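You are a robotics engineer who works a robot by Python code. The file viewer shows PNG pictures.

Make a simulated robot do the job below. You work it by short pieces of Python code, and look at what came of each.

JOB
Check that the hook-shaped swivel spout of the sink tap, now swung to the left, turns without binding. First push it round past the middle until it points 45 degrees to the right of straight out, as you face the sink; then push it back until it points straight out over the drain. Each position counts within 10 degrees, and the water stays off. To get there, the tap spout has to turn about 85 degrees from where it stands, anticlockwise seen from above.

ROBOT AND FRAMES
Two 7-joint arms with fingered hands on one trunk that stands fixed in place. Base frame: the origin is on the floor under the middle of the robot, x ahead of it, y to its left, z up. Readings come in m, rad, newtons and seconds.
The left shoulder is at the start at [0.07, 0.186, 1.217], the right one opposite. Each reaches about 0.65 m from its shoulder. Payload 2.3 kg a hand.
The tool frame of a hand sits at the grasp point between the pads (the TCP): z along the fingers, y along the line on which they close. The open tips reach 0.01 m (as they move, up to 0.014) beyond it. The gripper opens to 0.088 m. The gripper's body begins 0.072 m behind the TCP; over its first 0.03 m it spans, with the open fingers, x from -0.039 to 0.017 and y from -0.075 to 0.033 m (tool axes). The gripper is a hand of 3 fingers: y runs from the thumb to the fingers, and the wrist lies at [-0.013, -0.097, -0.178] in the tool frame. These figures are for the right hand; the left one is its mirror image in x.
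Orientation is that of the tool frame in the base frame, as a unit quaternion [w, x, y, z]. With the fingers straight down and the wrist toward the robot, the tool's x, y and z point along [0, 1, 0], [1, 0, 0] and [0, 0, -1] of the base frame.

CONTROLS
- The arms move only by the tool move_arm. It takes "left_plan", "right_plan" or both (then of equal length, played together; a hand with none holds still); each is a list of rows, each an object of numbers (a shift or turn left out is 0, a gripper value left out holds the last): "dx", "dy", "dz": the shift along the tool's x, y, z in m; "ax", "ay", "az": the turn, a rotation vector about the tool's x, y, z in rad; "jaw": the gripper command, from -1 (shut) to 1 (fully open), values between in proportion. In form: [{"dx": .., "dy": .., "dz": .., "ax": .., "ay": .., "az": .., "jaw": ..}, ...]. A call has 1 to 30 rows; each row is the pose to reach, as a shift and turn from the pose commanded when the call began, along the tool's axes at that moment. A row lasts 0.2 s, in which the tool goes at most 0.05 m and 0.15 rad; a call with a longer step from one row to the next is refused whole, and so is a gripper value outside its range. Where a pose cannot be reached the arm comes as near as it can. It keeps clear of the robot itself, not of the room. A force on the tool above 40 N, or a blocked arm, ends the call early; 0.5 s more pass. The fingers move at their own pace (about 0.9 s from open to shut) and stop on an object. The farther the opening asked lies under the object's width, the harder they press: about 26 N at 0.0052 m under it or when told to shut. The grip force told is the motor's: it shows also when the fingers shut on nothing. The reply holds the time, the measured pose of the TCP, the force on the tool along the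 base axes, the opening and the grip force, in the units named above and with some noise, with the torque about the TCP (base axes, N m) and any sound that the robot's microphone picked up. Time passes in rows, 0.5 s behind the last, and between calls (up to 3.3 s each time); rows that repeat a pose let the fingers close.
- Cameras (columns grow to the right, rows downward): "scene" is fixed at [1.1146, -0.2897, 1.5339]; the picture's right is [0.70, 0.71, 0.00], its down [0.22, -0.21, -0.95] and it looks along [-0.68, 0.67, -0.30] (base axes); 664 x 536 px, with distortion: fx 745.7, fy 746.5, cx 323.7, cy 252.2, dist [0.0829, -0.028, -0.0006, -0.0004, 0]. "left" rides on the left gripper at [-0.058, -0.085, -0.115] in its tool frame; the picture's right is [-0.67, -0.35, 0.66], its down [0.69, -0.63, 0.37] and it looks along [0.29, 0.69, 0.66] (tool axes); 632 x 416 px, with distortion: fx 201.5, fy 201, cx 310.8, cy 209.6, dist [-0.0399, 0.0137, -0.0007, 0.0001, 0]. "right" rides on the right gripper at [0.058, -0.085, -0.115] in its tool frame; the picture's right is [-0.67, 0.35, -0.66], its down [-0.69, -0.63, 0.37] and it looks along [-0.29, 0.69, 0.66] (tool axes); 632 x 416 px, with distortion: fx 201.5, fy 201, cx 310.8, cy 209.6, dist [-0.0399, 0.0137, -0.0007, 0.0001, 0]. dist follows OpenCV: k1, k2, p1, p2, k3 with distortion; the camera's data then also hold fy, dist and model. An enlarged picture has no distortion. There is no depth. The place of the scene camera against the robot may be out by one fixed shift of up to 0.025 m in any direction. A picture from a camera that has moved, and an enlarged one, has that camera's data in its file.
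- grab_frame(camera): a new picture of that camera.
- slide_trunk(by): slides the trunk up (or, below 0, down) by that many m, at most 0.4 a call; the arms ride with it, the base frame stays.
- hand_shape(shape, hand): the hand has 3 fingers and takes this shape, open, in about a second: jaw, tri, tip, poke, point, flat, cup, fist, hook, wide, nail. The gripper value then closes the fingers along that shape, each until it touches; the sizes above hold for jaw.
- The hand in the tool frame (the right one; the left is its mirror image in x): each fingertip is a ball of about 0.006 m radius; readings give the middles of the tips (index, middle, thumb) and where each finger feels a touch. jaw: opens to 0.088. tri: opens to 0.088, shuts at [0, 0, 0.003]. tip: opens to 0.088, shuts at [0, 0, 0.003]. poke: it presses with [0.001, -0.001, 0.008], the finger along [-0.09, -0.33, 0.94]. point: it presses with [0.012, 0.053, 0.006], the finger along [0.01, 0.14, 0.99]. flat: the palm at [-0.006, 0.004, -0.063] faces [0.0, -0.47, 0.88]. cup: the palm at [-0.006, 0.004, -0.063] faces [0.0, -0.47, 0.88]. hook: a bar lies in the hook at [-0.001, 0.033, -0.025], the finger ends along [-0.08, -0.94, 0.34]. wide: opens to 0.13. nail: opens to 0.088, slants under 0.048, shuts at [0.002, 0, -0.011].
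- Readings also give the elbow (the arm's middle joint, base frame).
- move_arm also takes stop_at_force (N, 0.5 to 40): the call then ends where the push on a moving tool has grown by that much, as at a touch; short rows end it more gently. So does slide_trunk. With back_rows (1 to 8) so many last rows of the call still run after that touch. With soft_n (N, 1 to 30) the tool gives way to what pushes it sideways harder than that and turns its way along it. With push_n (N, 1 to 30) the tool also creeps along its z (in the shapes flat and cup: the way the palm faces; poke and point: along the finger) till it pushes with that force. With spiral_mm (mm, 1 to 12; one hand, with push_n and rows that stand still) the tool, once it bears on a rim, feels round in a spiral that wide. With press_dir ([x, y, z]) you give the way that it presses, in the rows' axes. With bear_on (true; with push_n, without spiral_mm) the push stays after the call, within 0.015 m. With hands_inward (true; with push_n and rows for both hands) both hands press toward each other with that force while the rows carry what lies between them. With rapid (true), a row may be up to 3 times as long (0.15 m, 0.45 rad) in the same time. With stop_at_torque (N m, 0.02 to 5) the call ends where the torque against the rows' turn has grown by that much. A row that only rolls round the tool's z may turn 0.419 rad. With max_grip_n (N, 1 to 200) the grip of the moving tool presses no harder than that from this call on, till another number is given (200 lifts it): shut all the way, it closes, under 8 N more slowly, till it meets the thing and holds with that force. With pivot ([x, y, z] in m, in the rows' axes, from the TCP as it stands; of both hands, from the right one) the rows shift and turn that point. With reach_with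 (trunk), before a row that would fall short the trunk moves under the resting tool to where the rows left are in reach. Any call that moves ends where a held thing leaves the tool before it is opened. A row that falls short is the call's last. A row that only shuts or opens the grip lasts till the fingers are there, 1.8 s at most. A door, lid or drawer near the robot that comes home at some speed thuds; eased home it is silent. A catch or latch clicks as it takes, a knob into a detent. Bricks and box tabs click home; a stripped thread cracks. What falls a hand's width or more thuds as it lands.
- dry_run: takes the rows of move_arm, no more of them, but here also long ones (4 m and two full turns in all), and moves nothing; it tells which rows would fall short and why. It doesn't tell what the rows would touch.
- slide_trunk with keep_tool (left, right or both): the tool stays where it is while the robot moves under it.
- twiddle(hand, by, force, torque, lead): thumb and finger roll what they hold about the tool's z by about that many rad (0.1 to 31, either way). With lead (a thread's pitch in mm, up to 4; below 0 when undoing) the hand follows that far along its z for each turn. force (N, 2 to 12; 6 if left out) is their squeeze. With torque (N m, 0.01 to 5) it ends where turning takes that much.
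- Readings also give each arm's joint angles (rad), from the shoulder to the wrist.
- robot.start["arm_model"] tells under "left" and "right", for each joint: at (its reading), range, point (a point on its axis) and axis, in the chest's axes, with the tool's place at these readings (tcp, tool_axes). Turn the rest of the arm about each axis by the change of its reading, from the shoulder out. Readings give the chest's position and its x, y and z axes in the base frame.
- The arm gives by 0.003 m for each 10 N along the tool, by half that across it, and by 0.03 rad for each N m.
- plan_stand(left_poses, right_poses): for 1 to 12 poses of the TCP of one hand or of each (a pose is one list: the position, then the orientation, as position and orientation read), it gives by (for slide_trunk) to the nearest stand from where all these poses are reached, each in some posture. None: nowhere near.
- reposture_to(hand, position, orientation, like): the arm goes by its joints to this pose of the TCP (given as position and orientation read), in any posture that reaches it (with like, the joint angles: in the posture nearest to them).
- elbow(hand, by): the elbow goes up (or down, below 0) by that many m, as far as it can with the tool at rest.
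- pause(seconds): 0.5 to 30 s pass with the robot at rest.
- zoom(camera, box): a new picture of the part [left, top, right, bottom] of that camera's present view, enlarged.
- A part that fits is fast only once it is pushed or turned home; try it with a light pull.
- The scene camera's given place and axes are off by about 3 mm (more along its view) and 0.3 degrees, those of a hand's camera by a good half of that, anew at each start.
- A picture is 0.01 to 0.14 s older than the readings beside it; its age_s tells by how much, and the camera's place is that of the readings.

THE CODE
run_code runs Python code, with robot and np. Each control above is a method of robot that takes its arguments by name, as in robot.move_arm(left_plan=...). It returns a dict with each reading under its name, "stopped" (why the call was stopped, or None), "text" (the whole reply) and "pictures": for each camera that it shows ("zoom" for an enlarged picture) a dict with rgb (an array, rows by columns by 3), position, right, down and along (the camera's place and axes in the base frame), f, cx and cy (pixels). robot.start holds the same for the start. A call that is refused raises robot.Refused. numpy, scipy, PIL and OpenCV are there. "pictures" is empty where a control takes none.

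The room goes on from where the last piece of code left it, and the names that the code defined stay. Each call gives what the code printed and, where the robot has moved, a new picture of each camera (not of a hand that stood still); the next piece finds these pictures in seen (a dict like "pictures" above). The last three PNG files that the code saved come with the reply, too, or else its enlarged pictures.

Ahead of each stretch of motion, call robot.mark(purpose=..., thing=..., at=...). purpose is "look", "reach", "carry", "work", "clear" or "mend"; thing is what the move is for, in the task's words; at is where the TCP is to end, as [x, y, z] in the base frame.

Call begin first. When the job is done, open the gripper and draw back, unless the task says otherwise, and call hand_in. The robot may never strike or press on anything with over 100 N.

Request:
begin()

```text
The code runs in /workdir/runs/start0.
clock: 0.0
left_position: [0.2873, 0.3511, 1.2712]
left_orientation: [0.0, 0.708, 0.706, 0.001]
left_ft_force: [-0.5, -0.2, 0.0]
left_moment: [-0.02, -0.03, 0.0]
left_finger_gap: 0.0874
left_finger_force: 0.0
left_shape: jaw
left_fingertips: [[-0.0048, 0.0487, 0.0024], [0.009, 0.0504, 0.0023], [0.0001, -0.0499, 0.0006]]
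left_joint angles: [2.787, -0.234, -1.445, 1.766, -2.117, 1.487, 1.667]
left_elbow: [0.1519, 0.1566, 1.429]
right_position: [0.346, -0.2566, 1.3485]
right_orientation: [-0.001, 0.707, 0.708, 0.0]
right_ft_force: [0.3, -0.9, -0.3]
right_moment: [0.0, 0.0, 0.04]
right_finger_gap: 0.0875
right_finger_force: 0.1
right_shape: jaw
right_fingertips: [[0.0048, 0.0493, 0.0022], [-0.0086, 0.0494, 0.0029], [-0.0002, -0.0501, 0.0011]]
right_joint angles: [2.726, 0.899, 1.415, 1.412, 1.847, 1.861, -2.613]
right_elbow: [0.1366, -0.3513, 1.3609]
trunk travel left (down, up): [-0.775, 0.065]
chest position: [0.0038, 0.0003, 1.2178]
chest axes: [[1.0, 0.0002, -0.003], [-0.0002, 1.0, 0.0006], [0.003, -0.0006, 1.0]]
at 0 s; pictures: scene, right, left
```

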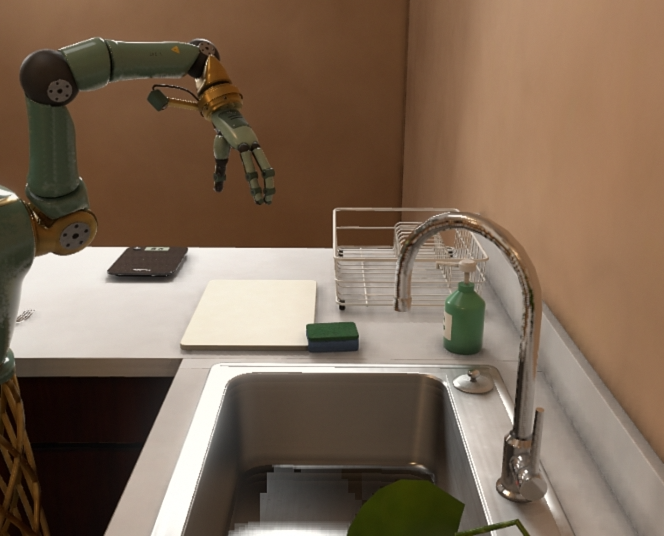

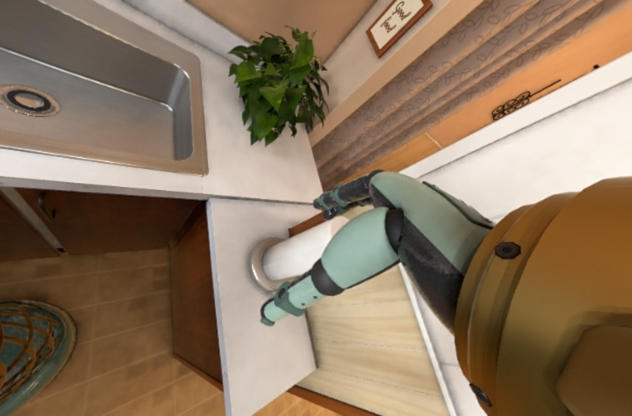

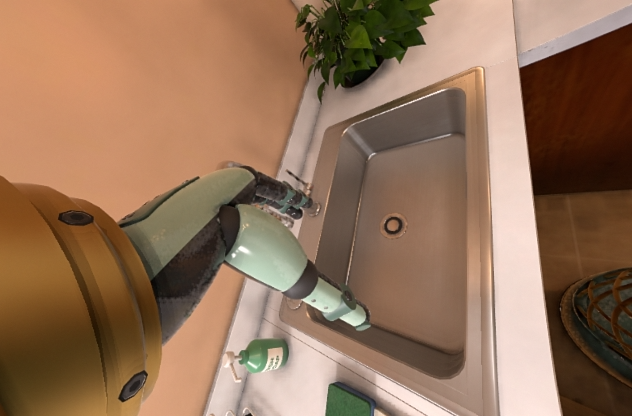

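```python
import json
print(robot.start.keys())
for k,v in robot.start['pictures'].items():
    print(k,{a:(b if a!='rgb' else b.shape) for a,b in v.items()})
print(robot.start['arm_model'])
from PIL import Image
z=robot.zoom(camera='scene',box=[370,180,600,520])
p=z['pictures']['zoom'];print({a:(b if a!='rgb' else b.shape) for a,b in p.items()})
Image.fromarray(p['rgb']).save('a.png')
z2=robot.zoom(camera='left',box=[200,130,360,260])
p=z2['pictures']['zoom'];print({a:(b if a!='rgb' else b.shape) for a,b in p.items()})
Image.fromarray(p['rgb']).save('b.png')
```

```text
dict_keys(['stopped', 'text', 'clock', 'left_position', 'left_orientation', 'left_ft_force', 'left_moment', 'left_finger_gap', 'left_finger_force', 'left_shape', 'left_fingertips', 'left_joint angles', 'left_elbow', 'right_position', 'right_orientation', 'right_ft_force', 'right_moment', 'right_finger_gap', 'right_finger_force', 'right_shape', 'right_fingertips', 'right_joint angles', 'right_elbow', 'trunk travel left (down, up)', 'chest position', 'chest axes', 'pictures', 'arm_model'])
scene {'position': array([ 1.1146, -0.2897,  1.5339]), 'right': array([0.7004, 0.7137, 0.    ]), 'down': array([ 0.2167, -0.2126, -0.9528]), 'along': array([-0.6801,  0.6674, -0.3036]), 'f': 745.7, 'cx': 323.7, 'cy': 252.2, 'fy': 746.5, 'dist': array([ 0.0829, -0.028 , -0.0006, -0.0004,  0.    ]), 'model': 'radial', 'age_s': 0.044, 'rgb': (536, 664, 3)}
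right {'position': array([ 0.2616, -0.1993,  1.4629]), 'right': array([ 0.3487, -0.6709,  0.6544]), 'down': array([-0.6282, -0.6855, -0.368 ]), 'along': array([ 0.6955, -0.2827, -0.6605]), 'f': 201.5, 'cx': 310.8, 'cy': 209.6, 'fy': 201.0, 'dist': array([-0.0399,  0.0137, -0.0007,  0.0001,  0.    ]), 'model': 'radial', 'age_s': 0.026, 'rgb': (416, 632, 3)}
left {'position': array([0.2027, 0.2922, 1.3866]), 'right': array([-0.3509, -0.6682, -0.656 ]), 'down': array([-0.6288,  0.6873, -0.3637]), 'along': array([ 0.6939,  0.2848, -0.6614]), 'f': 201.5, 'cx': 310.8, 'cy': 209.6, 'fy': 201.0, 'dist': array([-0.0399,  0.0137, -0.0007,  0.0001,  0.    ]), 'model': 'radial', 'age_s': 0.035, 'rgb': (416, 632, 3)}
{'left': {'at': [2.78747, -0.23318, -1.44513, 1.7661, -2.11674, 1.4865, 1.66609], 'range': [[-1.15192, 2.96706], [-0.40143, 2.56563], [-2.56563, 2.56563], [0.03491, 2.51327], [-2.86234, 2.86234], [-2.00713, 2.00713], [-3.00197, 3.00197]], 'point': [[0.0663, 0.1329, -0.0002], [0.0663, 0.1866, -0.0002], [0.0893, 0.1708, 0.0625], [0.1474, 0.1561, 0.2128], [0.1645, 0.2222, 0.2336], [0.1829, 0.3647, 0.2323], [0.2162, 0.3647, 0.1886]], 'axis': [[0.0, -1.0, 0.0006], [-0.939, 0.0002, 0.3439], [-0.3346, 0.2306, -0.9137], [-0.9216, 0.1222, 0.3683], [-0.1279, -0.9917, 0.0089], [-0.7916, 0.0967, -0.6033], [-0.6061, 0.0004, 0.7954]], 'slides': [False, False, False, False, False, False, False], 'tcp': [0.2807, 0.352, 0.055], 'tool_axes': [[0.0014, 1.0, 0.0005], [1.0, -0.0014, 0.0054], [0.0054, 0.0005, -1.0]]}, 'right': {'at': [2.7269, 0.89954, 1.41529, 1.41215, 1.84621, 1.86017, -2.61223], 'range': [[-1.15192, 2.96706], [-0.40143, 2.56563], [-2.56563, 2.56563], [0.03491, 2.51327], [-2.86234, 2.86234], [-2.00713, 2.00713], [-3.00197, 3.00197]], 'point': [[0.0663, -0.1315, 0.0], [0.0663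, -0.1852, 0.0], [0.0834, -0.239, 0.0392], [0.1337, -0.3502, 0.1454], [0.1705, -0.3375, 0.2053], [0.2401, -0.2681, 0.3099], [0.2735, -0.2681, 0.2662]], 'axis': [[0.0, -1.0, 0.0006], [0.9165, -0.0002, -0.4001], [0.2488, -0.7827, 0.5704], [-0.8569, 0.0966, 0.5064], [0.4851, 0.4834, 0.7287], [-0.4008, 0.8635, -0.306], [0.6064, -0.0003, -0.7951]], 'slides': [False, False, False, False, False, False, False], 'tcp': [0.3381, -0.2555, 0.1327], 'tool_axes': [[0.0008, 1.0, 0.0003], [1.0, -0.0008, 0.0058], [0.0058, 0.0003, -1.0]]}}
{'position': array([ 1.1146, -0.2897,  1.5339]), 'right': array([0.7004, 0.7137, 0.    ]), 'down': array([ 0.2167, -0.2126, -0.9528]), 'along': array([-0.6801,  0.6674, -0.3036]), 'f': 1186.9, 'cx': 107.6, 'cy': 114.5, 'age_s': 0.044, 'rgb': (536, 664, 3)}
{'position': array([0.2027, 0.2922, 1.3866]), 'right': array([-0.3509, -0.6682, -0.656 ]), 'down': array([-0.6288,  0.6873, -0.3637]), 'along': array([ 0.6939,  0.2848, -0.6614]), 'f': 632.0, 'cx': 414.6, 'cy': 253.9, 'age_s': 0.035, 'rgb': (415, 632, 3)}
at 0 s; pictures: a.png, b.png
```

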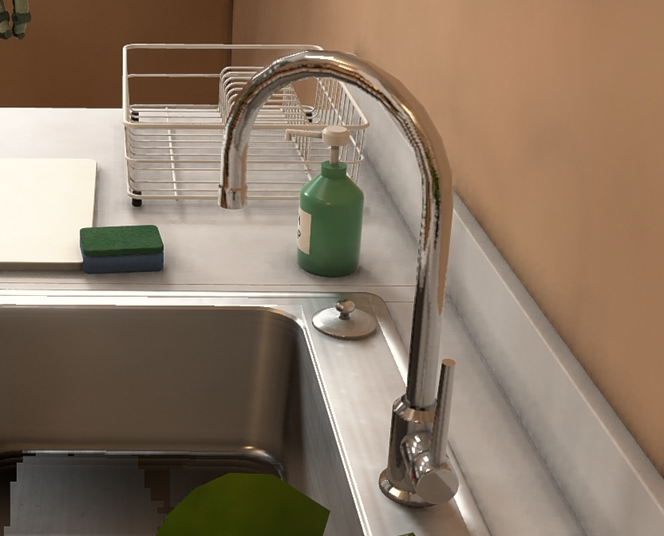

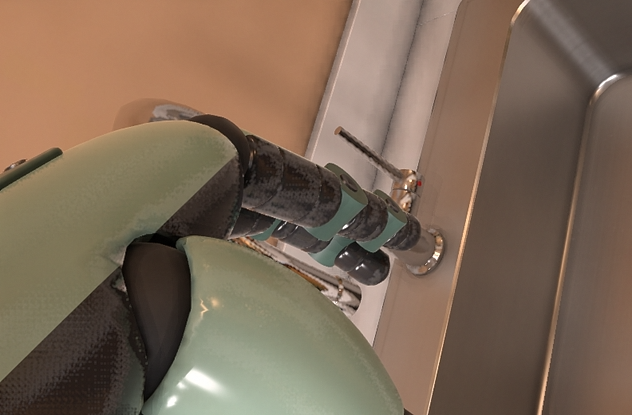

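```python
import cv2
np.set_printoptions(precision=4,suppress=True)
S0=robot.start['pictures']
def ray(p,u,v):
    if 'dist' in p and p.get('dist') is not None:
        K=np.array([[p['f'],0,p['cx']],[0,p.get('fy',p['f']),p['cy']],[0,0,1]])
        x,y=cv2.undistortPoints(np.array([[[u,v]]],float),K,np.array(p['dist'],float))[0,0]
    else:
        x=(u-p['cx'])/p['f'];y=(v-p['cy'])/p['f']
    d=np.array(p['along'])+x*np.array(p['right'])+y*np.array(p['down'])
    return np.array(p['position'],float),d/np.linalg.norm(d)
def proj(p,X):
    X=np.atleast_2d(X)-p['position']
    c=np.stack([X@p['right'],X@p['down'],X@p['along']],1)
    K=np.array([[p['f'],0,p['cx']],[0,p.get('fy',p['f']),p['cy']],[0,0,1]])
    d=np.array(p['dist'],float) if p.get('dist') is not None else np.zeros(5)
    return cv2.projectPoints(c,np.zeros(3),np.zeros(3),K,d)[0][:,0]
def tri(rs):
    A=np.zeros((3,3));b=np.zeros(3)
    for o,d in rs:
        M=np.eye(3)-np.outer(d,d);A+=M;b+=M@o
    X=np.linalg.solve(A,b)
    return X,[np.linalg.norm(np.cross(X-o,d)) for o,d in rs]
def onz(r,z):
    o,d=r;return o+d*(z-o[2])/d[2]
ZS=z['pictures']['zoom'];ZL=z2['pictures']['zoom']
print('base',tri([ray(ZS,408,487),ray(ZL,425,252)]))
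print('lever tip',tri([ray(ZS,449,363),ray(ZL,338,131)]))
print('spout tip',tri([ray(ZS,231,205),ray(ZL,354,301)]))
for n in ['scene','left','right']:
    Image.fromarray(S0[n]['rgb']).resize((S0[n]['rgb'].shape[1]*2,S0[n]['rgb'].shape[0]*2),Image.LANCZOS).save(n+'.png')
```

```text
base (array([0.6793, 0.4836, 0.9296]), [np.float64(0.006722074335183131), np.float64(0.0067220743351833505)])
lever tip (array([0.7283, 0.4388, 1.0817]), [np.float64(0.008679608110213692), np.float64(0.008679608110213783)])
spout tip (array([0.4911, 0.4661, 1.1315]), [np.float64(0.009925071475127783), np.float64(0.009925071475127967)])
at 0 s; pictures: scene.png, left.png, right.png
```

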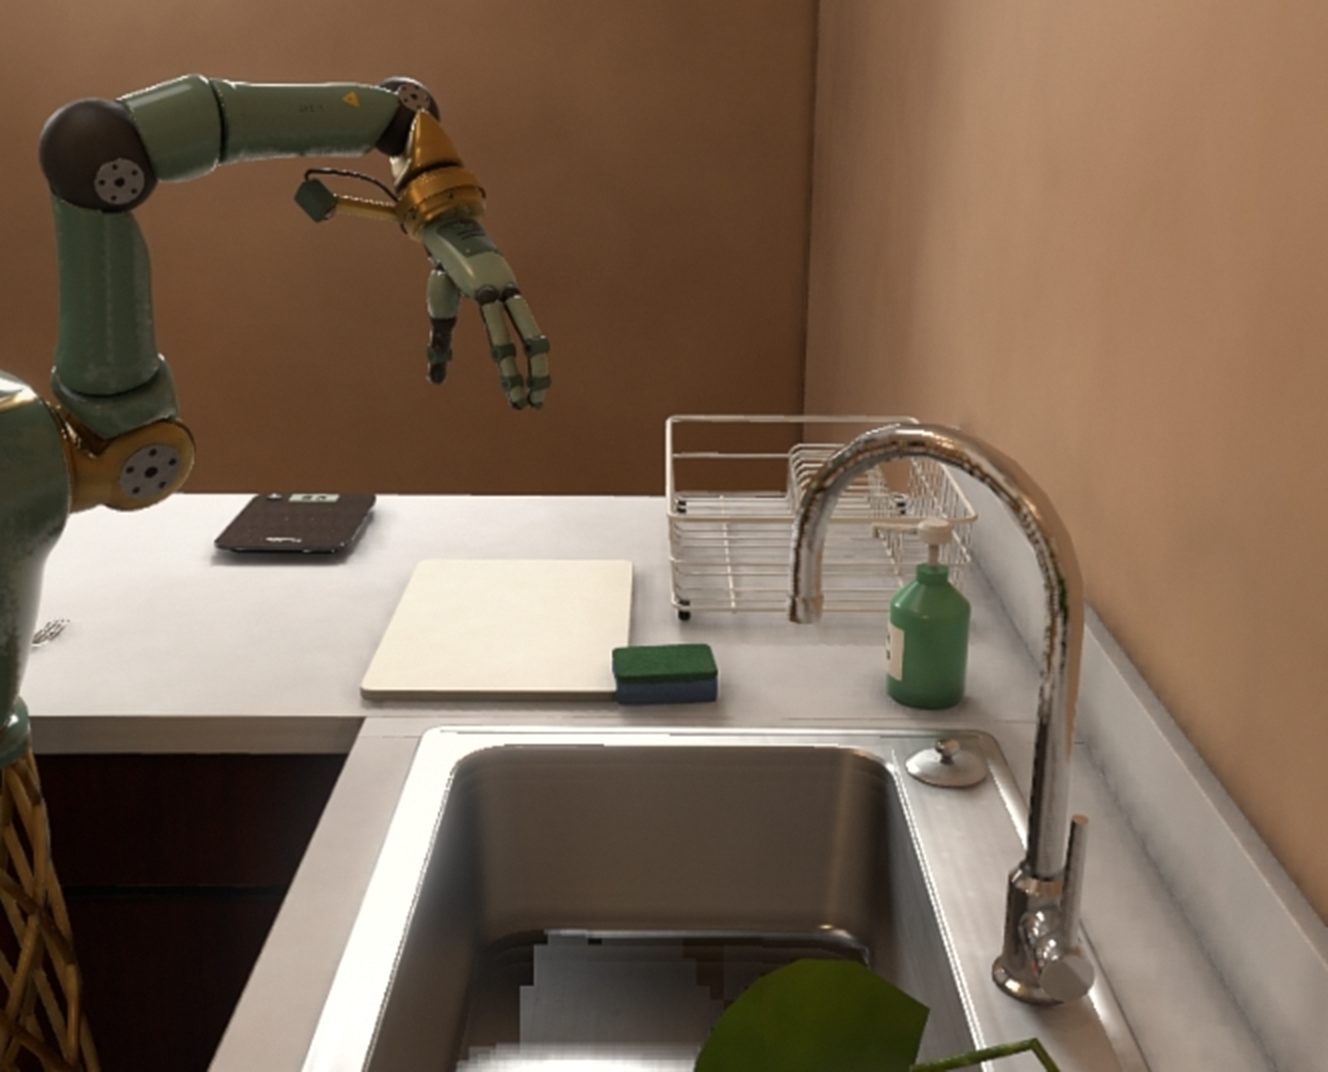

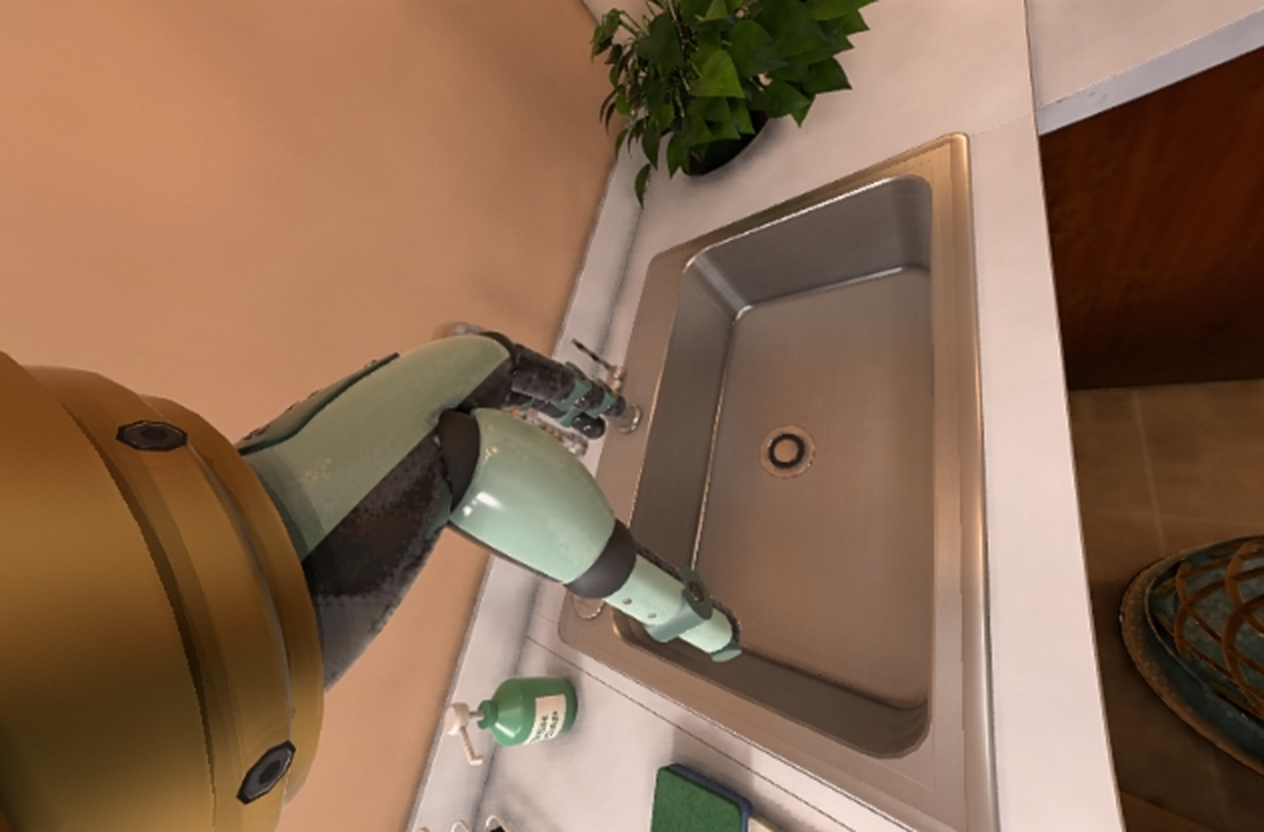

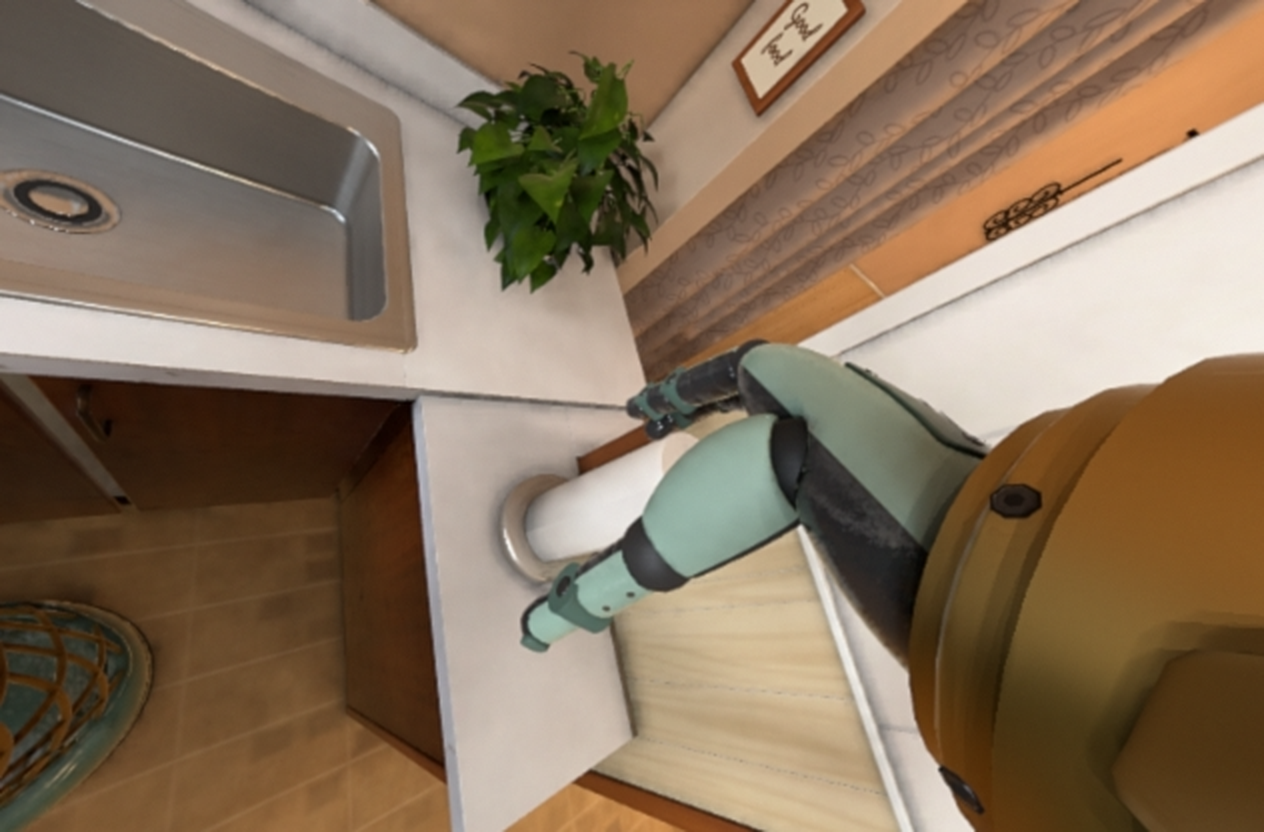

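```python
from scipy.spatial.transform import Rotation as R
def Rq(q): return R.from_quat([q[1],q[2],q[3],q[0]])
st=robot.start
tipsL=np.array(st['left_position'])+Rq(st['left_orientation']).apply(np.array(st['left_fingertips']))
print(tipsL)
zf=robot.zoom(camera='scene',box=[190,120,310,220])['pictures']['zoom']
print(proj(zf,tipsL))
im=zf['rgb'].copy()
for u,v in proj(zf,tipsL): cv2.circle(im,(int(u),int(v)),4,(255,0,0),1)
Image.fromarray(im).save('a.png')
zc=robot.zoom(camera='scene',box=[380,290,560,435])['pictures']['zoom']
Image.fromarray(zc['rgb']).save('b.png')
zd=robot.zoom(camera='left',box=[205,280,400,410])['pictures']['zoom']
Image.fromarray(zd['rgb']).save('c.png')
```

```text
[[0.336  0.3462 1.2689]
 [0.3377 0.36   1.269 ]
 [0.2374 0.3513 1.2705]]
[[372.4495 509.5441]
 [417.8118 500.7745]
 [157.2355 434.6947]]
at 0 s; pictures: a.png, b.png, c.png
```

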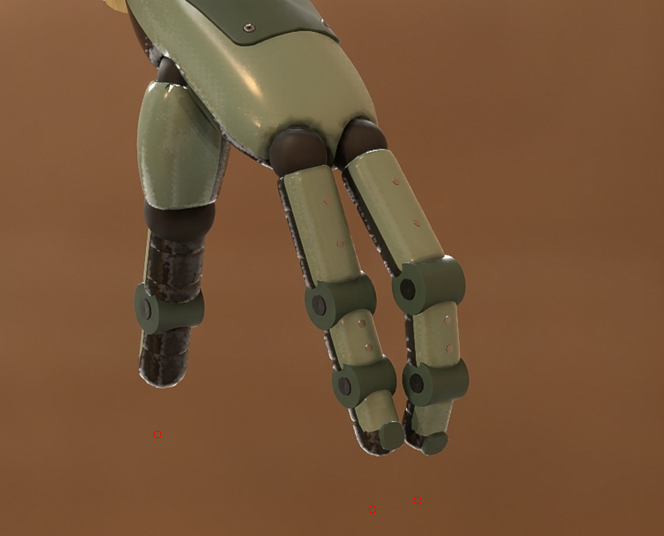

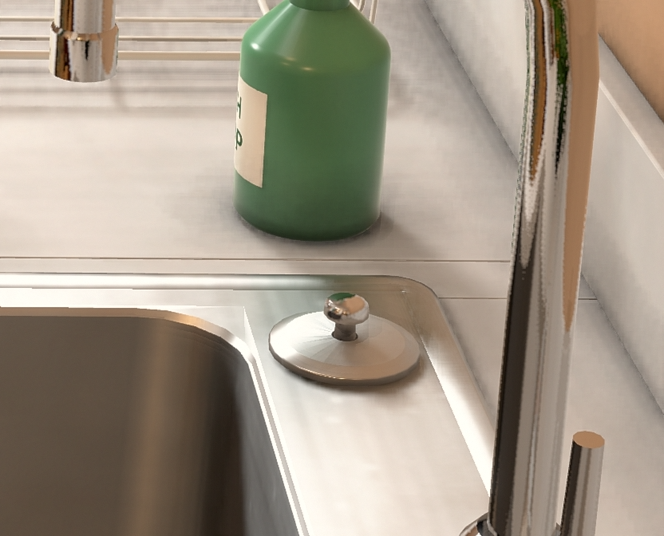

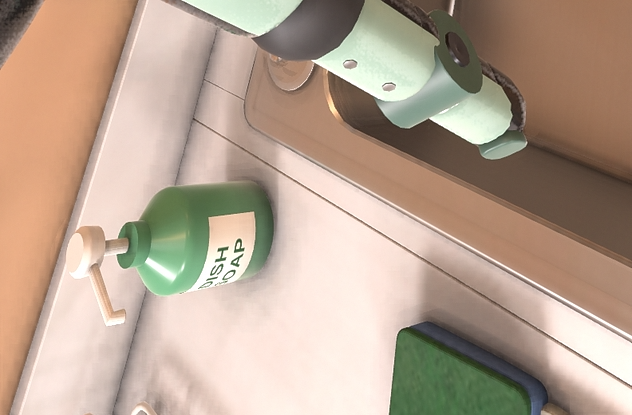

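```python
za=robot.zoom(camera='left',box=[340,40,520,260])['pictures']['zoom']
zb=robot.zoom(camera='right',box=[0,30,240,210])['pictures']['zoom']
Image.fromarray(za['rgb']).save('a.png');Image.fromarray(zb['rgb']).save('b.png')
ze=robot.zoom(camera='left',box=[260,160,340,240])['pictures']['zoom']
Image.fromarray(ze['rgb']).save('c.png')
```

```text
at 0 s; pictures: a.png, b.png, c.png
```

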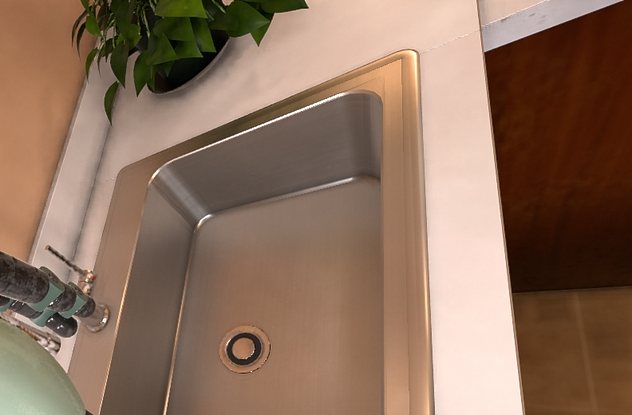

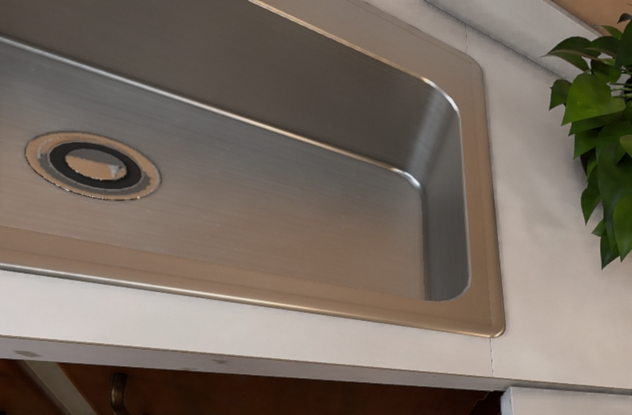

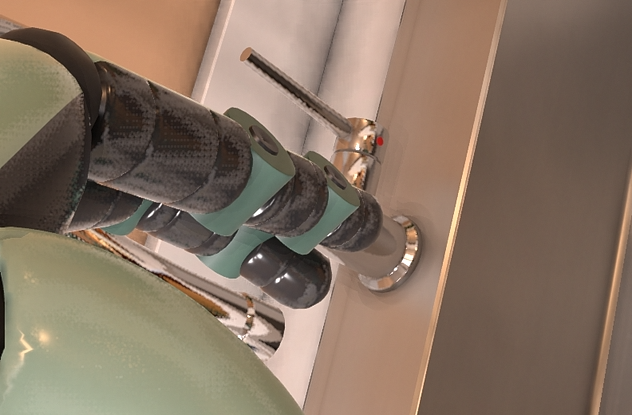

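```python
from scipy.optimize import least_squares
print('drain',tri([ray(za,244,349),ray(zb,94,166)]))
print('front right corner',tri([ray(za,416,51),ray(zb,503,335)]))
print('rear right corner',tri([ray(za,120,170),ray(zb,481,64)]))
print('counter inner corner',tri([ray(za,481,31),ray(zb,492,377)]))
def sh(p,s):
    q=dict(p);q['position']=np.array(p['position'])+s;return q
def res(s):
    r=[]
    for X,uv in zip(tipsL,[(373,435),(424,432),(162,365)]):
        o,d=ray(sh(zf,s),*uv);r+=list(np.cross(X-o,d))
    for a,b in [((ZS,449,363),(ze,246,54)),((ZS,335,131),(zd,80,252)),((zc,83,76),(ze,272,337))]:
        o1,d1=ray(sh(a[0],s),*a[1:]);o2,d2=ray(*b);n=np.cross(d1,d2);n/=np.linalg.norm(n);r.append((o1-o2)@n)
    r+=list(s*0.1)
    return r
sol=least_squares(res,np.zeros(3));SH=sol.x;print(SH,np.array(res(SH)))
print('base',tri([ray(sh(ZS,SH),408,487),ray(ze,385,253)]))
print('lever tip',tri([ray(sh(ZS,SH),449,363),ray(ze,246,54)]))
print('spout tip',tri([ray(sh(zc,SH),83,72),ray(ze,268,335)]))
print('soap',tri([ray(sh(ZS,SH),335,131),ray(zd,80,252)]))
```

```text
drain (array([0.5358, 0.3356, 0.7515]), [np.float64(0.003139294349976842), np.float64(0.003139294349976805)])
front right corner (array([ 0.6156, -0.0943,  0.9199]), [np.float64(0.006610402551065961), np.float64(0.006610402551066144)])
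rear right corner (array([0.9734, 0.256 , 0.9186]), [np.float64(0.003395219598961769), np.float64(0.003395219598961515)])
counter inner corner (array([ 0.5626, -0.1253,  0.9214]), [np.float64(0.004119530034462002), np.float64(0.0041195300344621395)])
[-0.0042  0.0002 -0.021 ] [-0.0006 -0.0001  0.0018 -0.0013 -0.0013  0.0005 -0.0004 -0.0005  0.0002
 -0.0005 -0.0007 -0.0029 -0.0004  0.     -0.0021]
base (array([0.683 , 0.4811, 0.9209]), [np.float64(0.0020243999082687897), np.float64(0.0020243999082685846)])
lever tip (array([0.7314, 0.4348, 1.0727]), [np.float64(0.00024386831674403687), np.float64(0.0002438683167438614)])
spout tip (array([0.4957, 0.466 , 1.1201]), [np.float64(0.0011807594439583475), np.float64(0.001180759443958202)])
soap (array([0.3716, 0.8005, 1.0815]), [np.float64(0.000351114013825954), np.float64(0.0003511140138255245)])
at 0 s; pictures: none, as the robot has not moved
```

```python
# sink direction from edges on z=0.92
def ang(a,b): d=b-a;return np.degrees(np.arctan2(d[1],d[0]))
Sc=sh(S0['scene'],SH)
print('front edge left cam',ang(onz(ray(za,421,80),.92),onz(ray(za,434,410),.92)))
print('counter edge left cam',ang(onz(ray(za,484,60),.92),onz(ray(za,523,410),.92)))
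print('front edge right cam',ang(onz(ray(zb,480,335),.92),onz(ray(zb,5,269),.92)))
print('scene seam',ang(onz(ray(sh(zc,SH),500,261),.92),onz(ray(sh(zc,SH),2,258),.92)))
zt=robot.zoom(camera='scene',box=[380,195,560,340])['pictures']['zoom']
Image.fromarray(zt['rgb']).save('a.png')
zb2=robot.zoom(camera='scene',box=[460,390,590,520])['pictures']['zoom']
Image.fromarray(zb2['rgb']).save('b.png')
am=robot.start['arm_model']['left']
Cp=np.array(st['chest position']);Ca=np.array(st['chest axes'])
def fk(q,all=False):
    Rm=np.eye(3);t=np.zeros(3);pts=[]
    for i in range(7):
        p=np.array(am['point'][i]);a=np.array(am['axis'][i]);a=a/np.linalg.norm(a)
        pts.append(Rm@p+t)
        Ri=R.from_rotvec(a*(q[i]-am['at'][i])).as_matrix()
        t=t+Rm@(p-Ri@p);Rm=Rm@Ri
    P=Rm@np.array(am['tcp'])+t;O=Rm@np.array(am['tool_axes']).T
    P=Cp+Ca.T@P;O=Ca.T@O
    if all: return P,O,[Cp+Ca.T@p for p in pts]
    return P,O
print(fk(am['at'],True))
for e in np.arange(0.03,1.0,0.1):
    q=list(am['at']);q[3]=e;P,O,pts=fk(q,True);print(round(e,2),np.linalg.norm(pts[5]-pts[1]))
```

```text
front edge left cam 134.8197855837675
counter edge left cam 134.9298955271855
front edge right cam 135.36789350574315
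scene seam -135.24597833840852
(array([0.2846, 0.3523, 1.2722]), array([[ 0.0012,  1.    ,  0.0024],
       [ 1.    , -0.0012,  0.0011],
       [ 0.0011,  0.0024, -1.    ]]), [array([0.0701, 0.1332, 1.2175]), array([0.0701, 0.1869, 1.2175]), array([0.0933, 0.1711, 1.2801]), array([0.1518, 0.1563, 1.4303]), array([0.169 , 0.2224, 1.451 ]), array([0.1873, 0.3649, 1.4498]), array([0.2205, 0.3649, 1.406 ])])
0.03 0.4406781474739587
0.13 0.4421019197993967
0.23 0.4424223840289835
0.33 0.44163873535161785
0.43 0.4397529418315397
0.53 0.43676973974084843
0.63 0.43269662234131395
0.73 0.427543822179131
0.83 0.4213242869971524
0.93 0.41405364941553013
at 0 s; pictures: a.png, b.png
```

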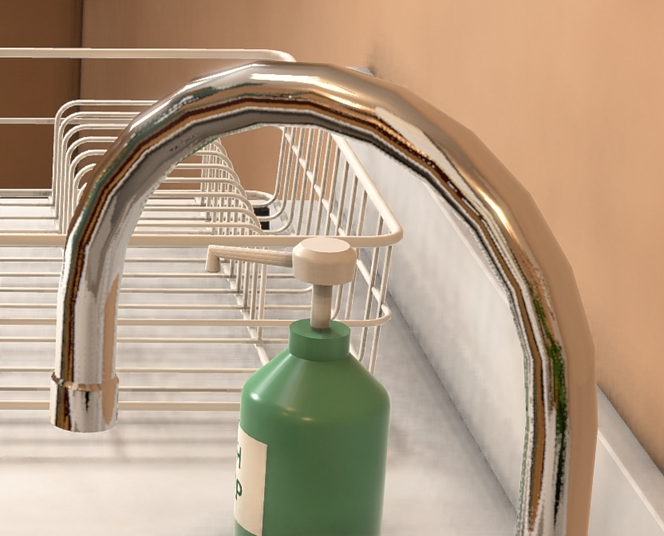

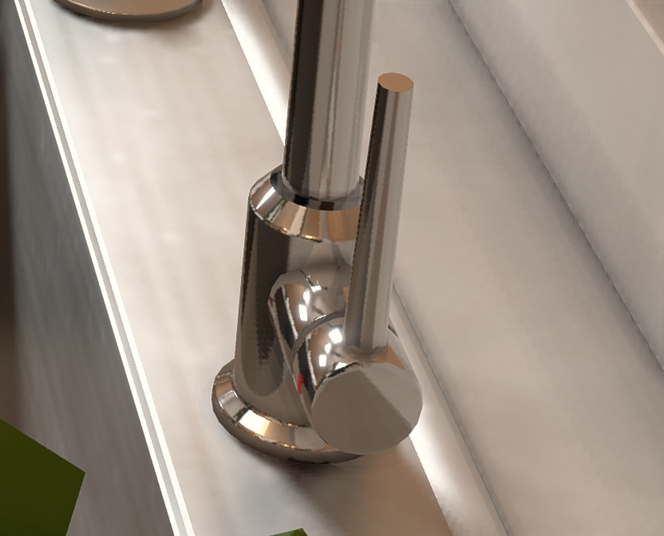

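```python
AX=np.array([0.683,0.481]);A0=np.radians(184.8)
def onplane(r,a):
    o,d=r;n=np.array([-np.sin(a),np.cos(a),0]);t=((np.r_[AX,0]-o)@n)/(d@n);X=o+t*d
    return np.array([(X[:2]-AX)@[np.cos(a),np.sin(a)],X[2]]),t
for uv in [(84,425),(85,381),(87,320),(95,250),(125,180),(185,120),(280,92),(380,115),(480,195),(545,300),(562,400),(556,530)]:
    print(uv,onplane(ray(sh(zt,SH),*uv),A0))
print('diam',(116-56)/zt['f']*1.0,(119-51)/zt['f'],zt['f'])
print(onplane(ray(sh(zb2,SH),322,188),A0),onplane(ray(sh(zb2,SH),297,400),A0))
lo=np.array(am['range'])[:,0];hi=np.array(am['range'])[:,1]
def ori(h,flip=True,pitch=0):
    h=np.radians(h);p=np.radians(pitch)
    zz=np.array([np.cos(h)*np.cos(p),np.sin(h)*np.cos(p),-np.sin(p)]);yy=np.array([np.sin(h),-np.cos(h),0])*(1 if flip else -1)
    return np.stack([np.cross(yy,zz),yy,zz],1)
def ik(P,O,q0,w=0.003):
    def f(q):
        p,o=fk(q);return np.r_[p-P,0.2*R.from_matrix(o@O.T).as_rotvec(),w*(q-q0)]
    s=least_squares(f,np.clip(q0,lo+1e-3,hi-1e-3),bounds=(lo,hi));r=f(s.x)
    return s.x,np.linalg.norm(r[:3]),np.linalg.norm(r[3:6])/0.2
def tube(a,z=1.15,r=0.188): a=np.radians(a);return np.array([AX[0]+r*np.cos(a),AX[1]+r*np.sin(a),z])
shp=np.array([0.0701,0.1869,1.2175])
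for a,h in [(185,5),(185,20),(225,40),(270,30),(270,40),(270,45),(270,50),(270,55),(270,60)]:
    O=ori(h)
    for off in [(0,-0.008,-0.008),(0,0.008,-0.008)]:
        P=tube(a)-O@np.array(off);W=P+O@np.array([0.013,-0.097,-0.178])
        print(a,h,off,P,np.linalg.norm(W-shp).round(4),np.linalg.norm((W-shp)[:2]).round(4))
```

```text
(84, 425) (array([0.1863, 1.1207]), np.float64(1.048600214740946))
(85, 381) (array([0.1865, 1.1384]), np.float64(1.042247144770009))
(87, 320) (array([0.1865, 1.1626]), np.float64(1.0338029576283487))
(95, 250) (array([0.1841, 1.1906]), np.float64(1.0233451974901493))
(125, 180) (array([0.1721, 1.2199]), np.float64(1.0081014102616523))
(185, 120) (array([0.1478, 1.247 ]), np.float64(0.9878320324913131))
(280, 92) (array([0.1101, 1.2639]), np.float64(0.9644315781017235))
(380, 115) (array([0.0714, 1.2628]), np.float64(0.946424308673528))
(480, 195) (array([0.0331, 1.2426]), np.float64(0.9351520267414869))
(545, 300) (array([0.0073, 1.212 ]), np.float64(0.933988979976309))
(562, 400) (array([-0.0016,  1.1793]), np.float64(0.9415743563487304))
(556, 530) (array([-0.0036,  1.1335]), np.float64(0.9579981050454894))
diam 0.02170374389582203 0.024597576415264968 2764.5
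(array([-0.0029,  1.    ]), np.float64(1.0185364513260917)) (array([-0.001 ,  0.9231]), np.float64(1.0599647258248863))
185 5 (0, -0.008, -0.008) [0.5044 0.4573 1.15  ] 0.434 0.4305
185 5 (0, 0.008, -0.008) [0.503  0.4733 1.15  ] 0.4462 0.4429
185 20 (0, -0.008, -0.008) [0.506  0.4598 1.15  ] 0.3877 0.3839
185 20 (0, 0.008, -0.008) [0.5005 0.4749 1.15  ] 0.3964 0.3926
225 40 (0, -0.008, -0.008) [0.5613 0.3471 1.15  ] 0.3209 0.3162
225 40 (0, 0.008, -0.008) [0.551  0.3593 1.15  ] 0.3165 0.3117
270 30 (0, -0.008, -0.008) [0.6939 0.2901 1.15  ] 0.4359 0.4325
270 30 (0, 0.008, -0.008) [0.6859 0.3039 1.15  ] 0.4316 0.4281
270 40 (0, -0.008, -0.008) [0.6943 0.292  1.15  ] 0.4338 0.4304
270 40 (0, 0.008, -0.008) [0.684  0.3043 1.15  ] 0.4258 0.4223
270 45 (0, -0.008, -0.008) [0.6943 0.293  1.15  ] 0.4359 0.4325
270 45 (0, 0.008, -0.008) [0.683  0.3043 1.15  ] 0.4262 0.4227
270 50 (0, -0.008, -0.008) [0.6943 0.294  1.15  ] 0.4401 0.4367
270 50 (0, 0.008, -0.008) [0.682  0.3043 1.15  ] 0.4289 0.4254
270 55 (0, -0.008, -0.008) [0.6941 0.295  1.15  ] 0.4462 0.4428
270 55 (0, 0.008, -0.008) [0.681  0.3041 1.15  ] 0.4337 0.4302
270 60 (0, -0.008, -0.008) [0.6939 0.2959 1.15  ] 0.4541 0.4508
270 60 (0, 0.008, -0.008) [0.6801 0.3039 1.15  ] 0.4405 0.4371
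at 0 s; pictures: none, as the robot has not moved
```

```python
from scipy.spatial.transform import Slerp
RAD=0.187;ZT=1.16
def rows_from(P0,O0,poses,jaws=None):
    out=[]
    for i,(P,O) in enumerate(poses):
        d=O0.T@(P-P0);a=R.from_matrix(O0.T@O).as_rotvec()
        r=dict(dx=d[0],dy=d[1],dz=d[2],ax=a[0],ay=a[1],az=a[2]);r={k:float(v) for k,v in r.items()}
        if jaws is not None: r['jaw']=float(jaws[i])
        out.append(r)
    return out
def hp(a,h,y,zz,pitch=0):
    O=ori(h,True,pitch);return tube(a,ZT,RAD)-O@np.array([0,y,zz]),O
Pc=np.array(st['left_position']);Oc=Rq(st['left_orientation']).as_matrix()
pre=hp(184.8,28,0,0.055)
sl=Slerp([0,1],R.from_matrix([Oc,pre[1]]))
print('turn',np.linalg.norm(R.from_matrix(Oc.T@pre[1]).as_rotvec()))
path=[(Pc+(pre[0]-Pc)*s,sl(s).as_matrix()) for s in np.linspace(0,1,11)[1:]]
path+=[hp(184.8,28,0,-0.012)]
path+=[hp(a,h,-0.011,zz) for a,h,zz in zip(np.linspace(185,270,9),np.linspace(28,44,9),np.linspace(-0.012,-0.008,9))]
path+=[hp(a,h,0.011,zz) for a,h,zz in zip(np.linspace(270,225,5),np.linspace(48,48,5),np.linspace(-0.014,-0.006,5))]
path+=[hp(225,48,0,0.06)]
q=np.array(st['left_joint angles'])
for P,O in path:
    q,e1,e2=ik(P,O,q);print(P,q.round(2),round(e1,4),round(e2,3),fk(q,True)[2][3].round(3))
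d=robot.dry_run(left_plan=rows_from(Pc,Oc,path));print(d['text'])
```

```text
turn 1.8362540832852752
[0.3034 0.3599 1.2601] [ 2.79 -0.27 -1.39  1.87 -2.01  1.35  1.46] 0.0 0.0 [0.152 0.148 1.429]
[0.3195 0.3688 1.249 ] [ 2.8  -0.28 -1.34  1.98 -1.88  1.23  1.21] 0.0 0.0 [0.152 0.146 1.429]
[0.3355 0.3776 1.2378] [ 2.8  -0.26 -1.28  2.07 -1.71  1.14  0.91] 0.0 0.0 [0.153 0.149 1.429]
[0.3516 0.3865 1.2267] [ 2.78 -0.22 -1.23  2.15 -1.5   1.11  0.58] 0.0 0.0 [0.158 0.158 1.428]
[0.3677 0.3953 1.2156] [ 2.73 -0.15 -1.19  2.2  -1.3   1.16  0.23] 0.0 0.0 [0.17  0.174 1.424]
[0.3838 0.4042 1.2045] [ 2.66 -0.05 -1.15  2.21 -1.12  1.26 -0.08] 0.0 0.0 [0.185 0.196 1.416]
[0.3999 0.413  1.1934] [ 2.57  0.07 -1.1   2.18 -1.    1.39 -0.35] 0.0 0.0 [0.201 0.223 1.403]
[0.4159 0.4218 1.1822] [ 2.47  0.19 -1.05  2.09 -0.93  1.52 -0.58] 0.0 0.0 [0.217 0.25  1.383]
[0.432  0.4307 1.1711] [ 2.35  0.31 -0.99  1.96 -0.89  1.63 -0.77] 0.0 0.0 [0.229 0.275 1.358]
[0.4481 0.4395 1.16  ] [ 2.22  0.42 -0.92  1.78 -0.87  1.71 -0.91] 0.0 0.0 [0.239 0.297 1.329]
[0.5073 0.471  1.16  ] [ 2.08  0.5  -0.82  1.35 -0.82  1.49 -0.72] 0.0001 0.0 [0.246 0.311 1.298]
[0.5125 0.4606 1.16  ] [ 2.09  0.47 -0.8   1.39 -0.8   1.48 -0.74] 0.0 0.0 [0.249 0.304 1.301]
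[0.5184 0.4269 1.16  ] [ 2.14  0.34 -0.76  1.58 -0.72  1.46 -0.84] 0.0 0.0 [0.257 0.277 1.317]
[0.5304 0.3948 1.16  ] [ 2.17  0.22 -0.69  1.69 -0.6   1.4  -0.91] 0.0 0.0 [0.262 0.251 1.326]
[0.5483 0.3655 1.16  ] [ 2.17  0.12 -0.61  1.72 -0.48  1.32 -0.95] 0.0 0.0 [0.267 0.227 1.329]
[0.5712 0.3401 1.16  ] [ 2.15  0.03 -0.54  1.67 -0.35  1.2  -0.99] 0.0 0.0 [0.272 0.205 1.326]
[0.5985 0.3194 1.16  ] [ 2.11 -0.04 -0.48  1.55 -0.23  1.06 -1.02] 0.0 0.0 [0.277 0.189 1.317]
[0.6292 0.3041 1.16  ] [ 2.04 -0.07 -0.46  1.36 -0.12  0.89 -1.06] 0.0 0.0 [0.284 0.18  1.302]
[0.6622 0.2947 1.16  ] [ 1.92 -0.07 -0.46  1.07 -0.02  0.69 -1.11] 0.0 0.0 [0.292 0.18  1.276]
[0.6964 0.2916 1.16  ] [ 1.7  -0.   -0.48  0.55  0.14  0.38 -1.22] 0.0002 0.0 [0.3   0.197 1.227]
[0.6842 0.3118 1.16  ] [ 1.76 -0.03 -0.51  0.7   0.24  0.44 -1.28] 0.0 0.0 [0.299 0.192 1.24 ]
[0.6464 0.3139 1.16  ] [ 1.95 -0.11 -0.48  1.17  0.14  0.7  -1.19] 0.0001 0.0 [0.29  0.173 1.284]
[0.61  0.323 1.16 ] [ 2.07 -0.13 -0.47  1.46  0.07  0.88 -1.14] 0.0 0.0 [0.281 0.168 1.308]
[0.5763 0.3388 1.16  ] [ 2.14 -0.11 -0.49  1.67 -0.    1.03 -1.1 ] 0.0 0.0 [0.274 0.172 1.324]
[0.5466 0.3606 1.16  ] [ 2.18 -0.06 -0.54  1.81 -0.09  1.16 -1.07] 0.0 0.0 [0.269 0.184 1.333]
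[0.5106 0.3042 1.16  ] [ 2.29 -0.25 -0.42  2.11  0.08  1.27 -1.12] 0.0 0.0 [0.253 0.139 1.349]
every row is in reach
left fingertips at the last pose, as now bent (base frame): [[0.548, 0.273, 1.155], [0.549, 0.273, 1.169], [0.474, 0.339, 1.16]]
at 0 s; pictures: scene
```

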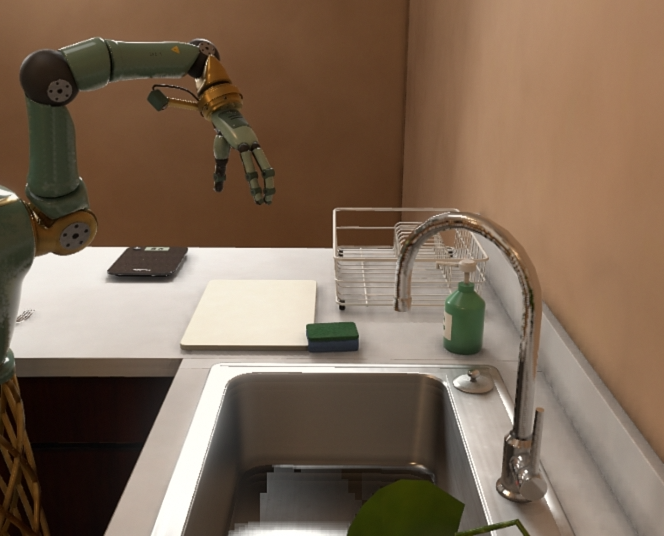

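```python
def ease(n,k=3):
    v=np.minimum(1,np.minimum(np.arange(1,n+1),np.arange(n,0,-1))/k);return np.cumsum(v)/v.sum()
JAW=0.046/0.044-1
ss=ease(15,3)
mid=pre[0]-pre[1][:,2]*0.07
poses=[((1-s)**2*Pc+2*s*(1-s)*mid+s*s*pre[0],sl(min(s,1)).as_matrix()) for s in ss]
rows=rows_from(Pc,Oc,poses,1+(JAW-1)*ss)
robot.mark(purpose='reach',thing='tap spout',at=[float(x) for x in pre[0]])
r=robot.move_arm(left_plan=rows);print(r['text'])
CMD=pre
print(pre[0],R.from_matrix(pre[1]).as_quat())
```

```text
clock: 3.9
left_position: [0.4485, 0.4411, 1.1613]
left_orientation: [-0.172, 0.687, 0.171, 0.685]
left_ft_force: [-0.2, 0.4, 0.3]
left_moment: [0.0, -0.01, -0.01]
left_finger_gap: 0.0471
left_finger_force: 0.1
left_shape: jaw
left_fingertips: [[-0.0052, 0.0289, 0.0047], [0.0092, 0.0286, 0.0023], [0.0004, -0.0301, 0.0033]]
left_joint angles: [2.199, 0.4, -0.958, 1.798, -0.846, 1.761, -0.881]
left_elbow: [0.2447, 0.2917, 1.327]
right_position: [0.3463, -0.256, 1.3477]
right_orientation: [-0.001, 0.707, 0.708, -0.001]
right_ft_force: [-0.5, 0.4, 1.0]
right_moment: [0.01, 0.02, 0.01]
right_finger_gap: 0.0876
right_finger_force: 0.0
right_shape: jaw
right_fingertips: [[0.0048, 0.0493, 0.0022], [-0.0086, 0.0494, 0.0029], [-0.0002, -0.0501, 0.0011]]
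right_joint angles: [2.728, 0.901, 1.415, 1.412, 1.847, 1.862, -2.613]
right_elbow: [0.1379, -0.3523, 1.363]
left joints allow a turn about the tool's z of: [1.745, -6.283]
trunk travel left (down, up): [-0.775, 0.065]
chest position: [0.0052, 0.001, 1.2176]
chest axes: [[1.0, 0.0, -0.0038], [0.0, 1.0, -0.0005], [0.0038, 0.0005, 1.0]]
[0.4481 0.4395 1.16  ] [ 0.6861  0.1711  0.6861 -0.1711]
at 4 s; pictures: scene, left
```

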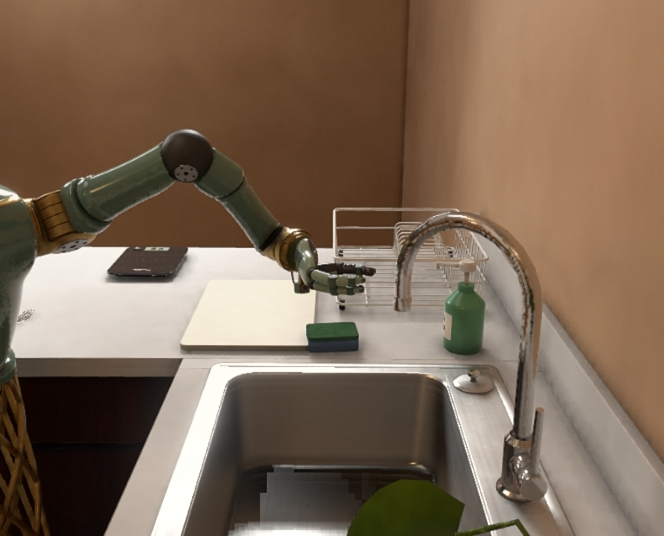

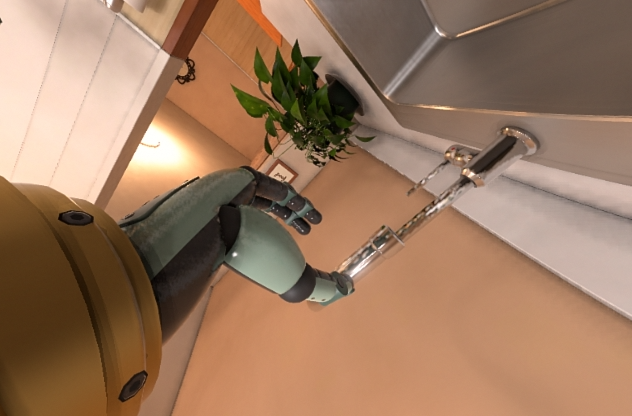

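```python
z3=robot.zoom(camera='left',box=[280,170,440,310])['pictures']['zoom']
z4=robot.zoom(camera='left',box=[400,110,560,220])['pictures']['zoom']
z5=robot.zoom(camera='scene',box=[300,225,430,330])['pictures']['zoom']
def model_pts(a):
    prof=[(RAD,1.1207),(RAD,1.1384),(RAD,1.16),(0.1841,1.1906),(0.1721,1.22),(0.1478,1.247),(0.11,1.264),(0.0714,1.263),(0.033,1.2426),(0,1.18),(0,1.1),(0,1.0),(0,0.922)]
    return np.array([tube(a,zz,rr) for rr,zz in prof])
def overlay(p,X,name):
    im=p['rgb'].copy()
    for u,v in proj(p,X):
        if abs(u)<5000 and abs(v)<5000: cv2.circle(im,(int(round(u)),int(round(v))),3,(255,0,0),-1)
    Image.fromarray(im).save(name)
def tips(r): return np.array(r['left_position'])+Rq(r['left_orientation']).apply(np.array(r['left_fingertips']))
X=np.vstack([model_pts(184.8),tips(r),[[0.7314,0.4348,1.0727]]])
overlay(z3,X,'a.png');overlay(z4,X,'b.png');overlay(sh(z5,SH),X,'c.png')
print(proj(z3,X)[:3],proj(z4,X)[-6:])
```

```text
[[398.4795 182.1762]
 [354.2992 219.0962]
 [303.5368 261.5167]] [[ 247.6196  264.8878]
 [ 425.5952  119.1202]
 [-300.6905  411.4865]
 [-347.3847  449.2943]
 [-207.8278  645.1879]
 [  23.6314  320.5967]]
at 4 s; pictures: a.png, b.png, c.png
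```

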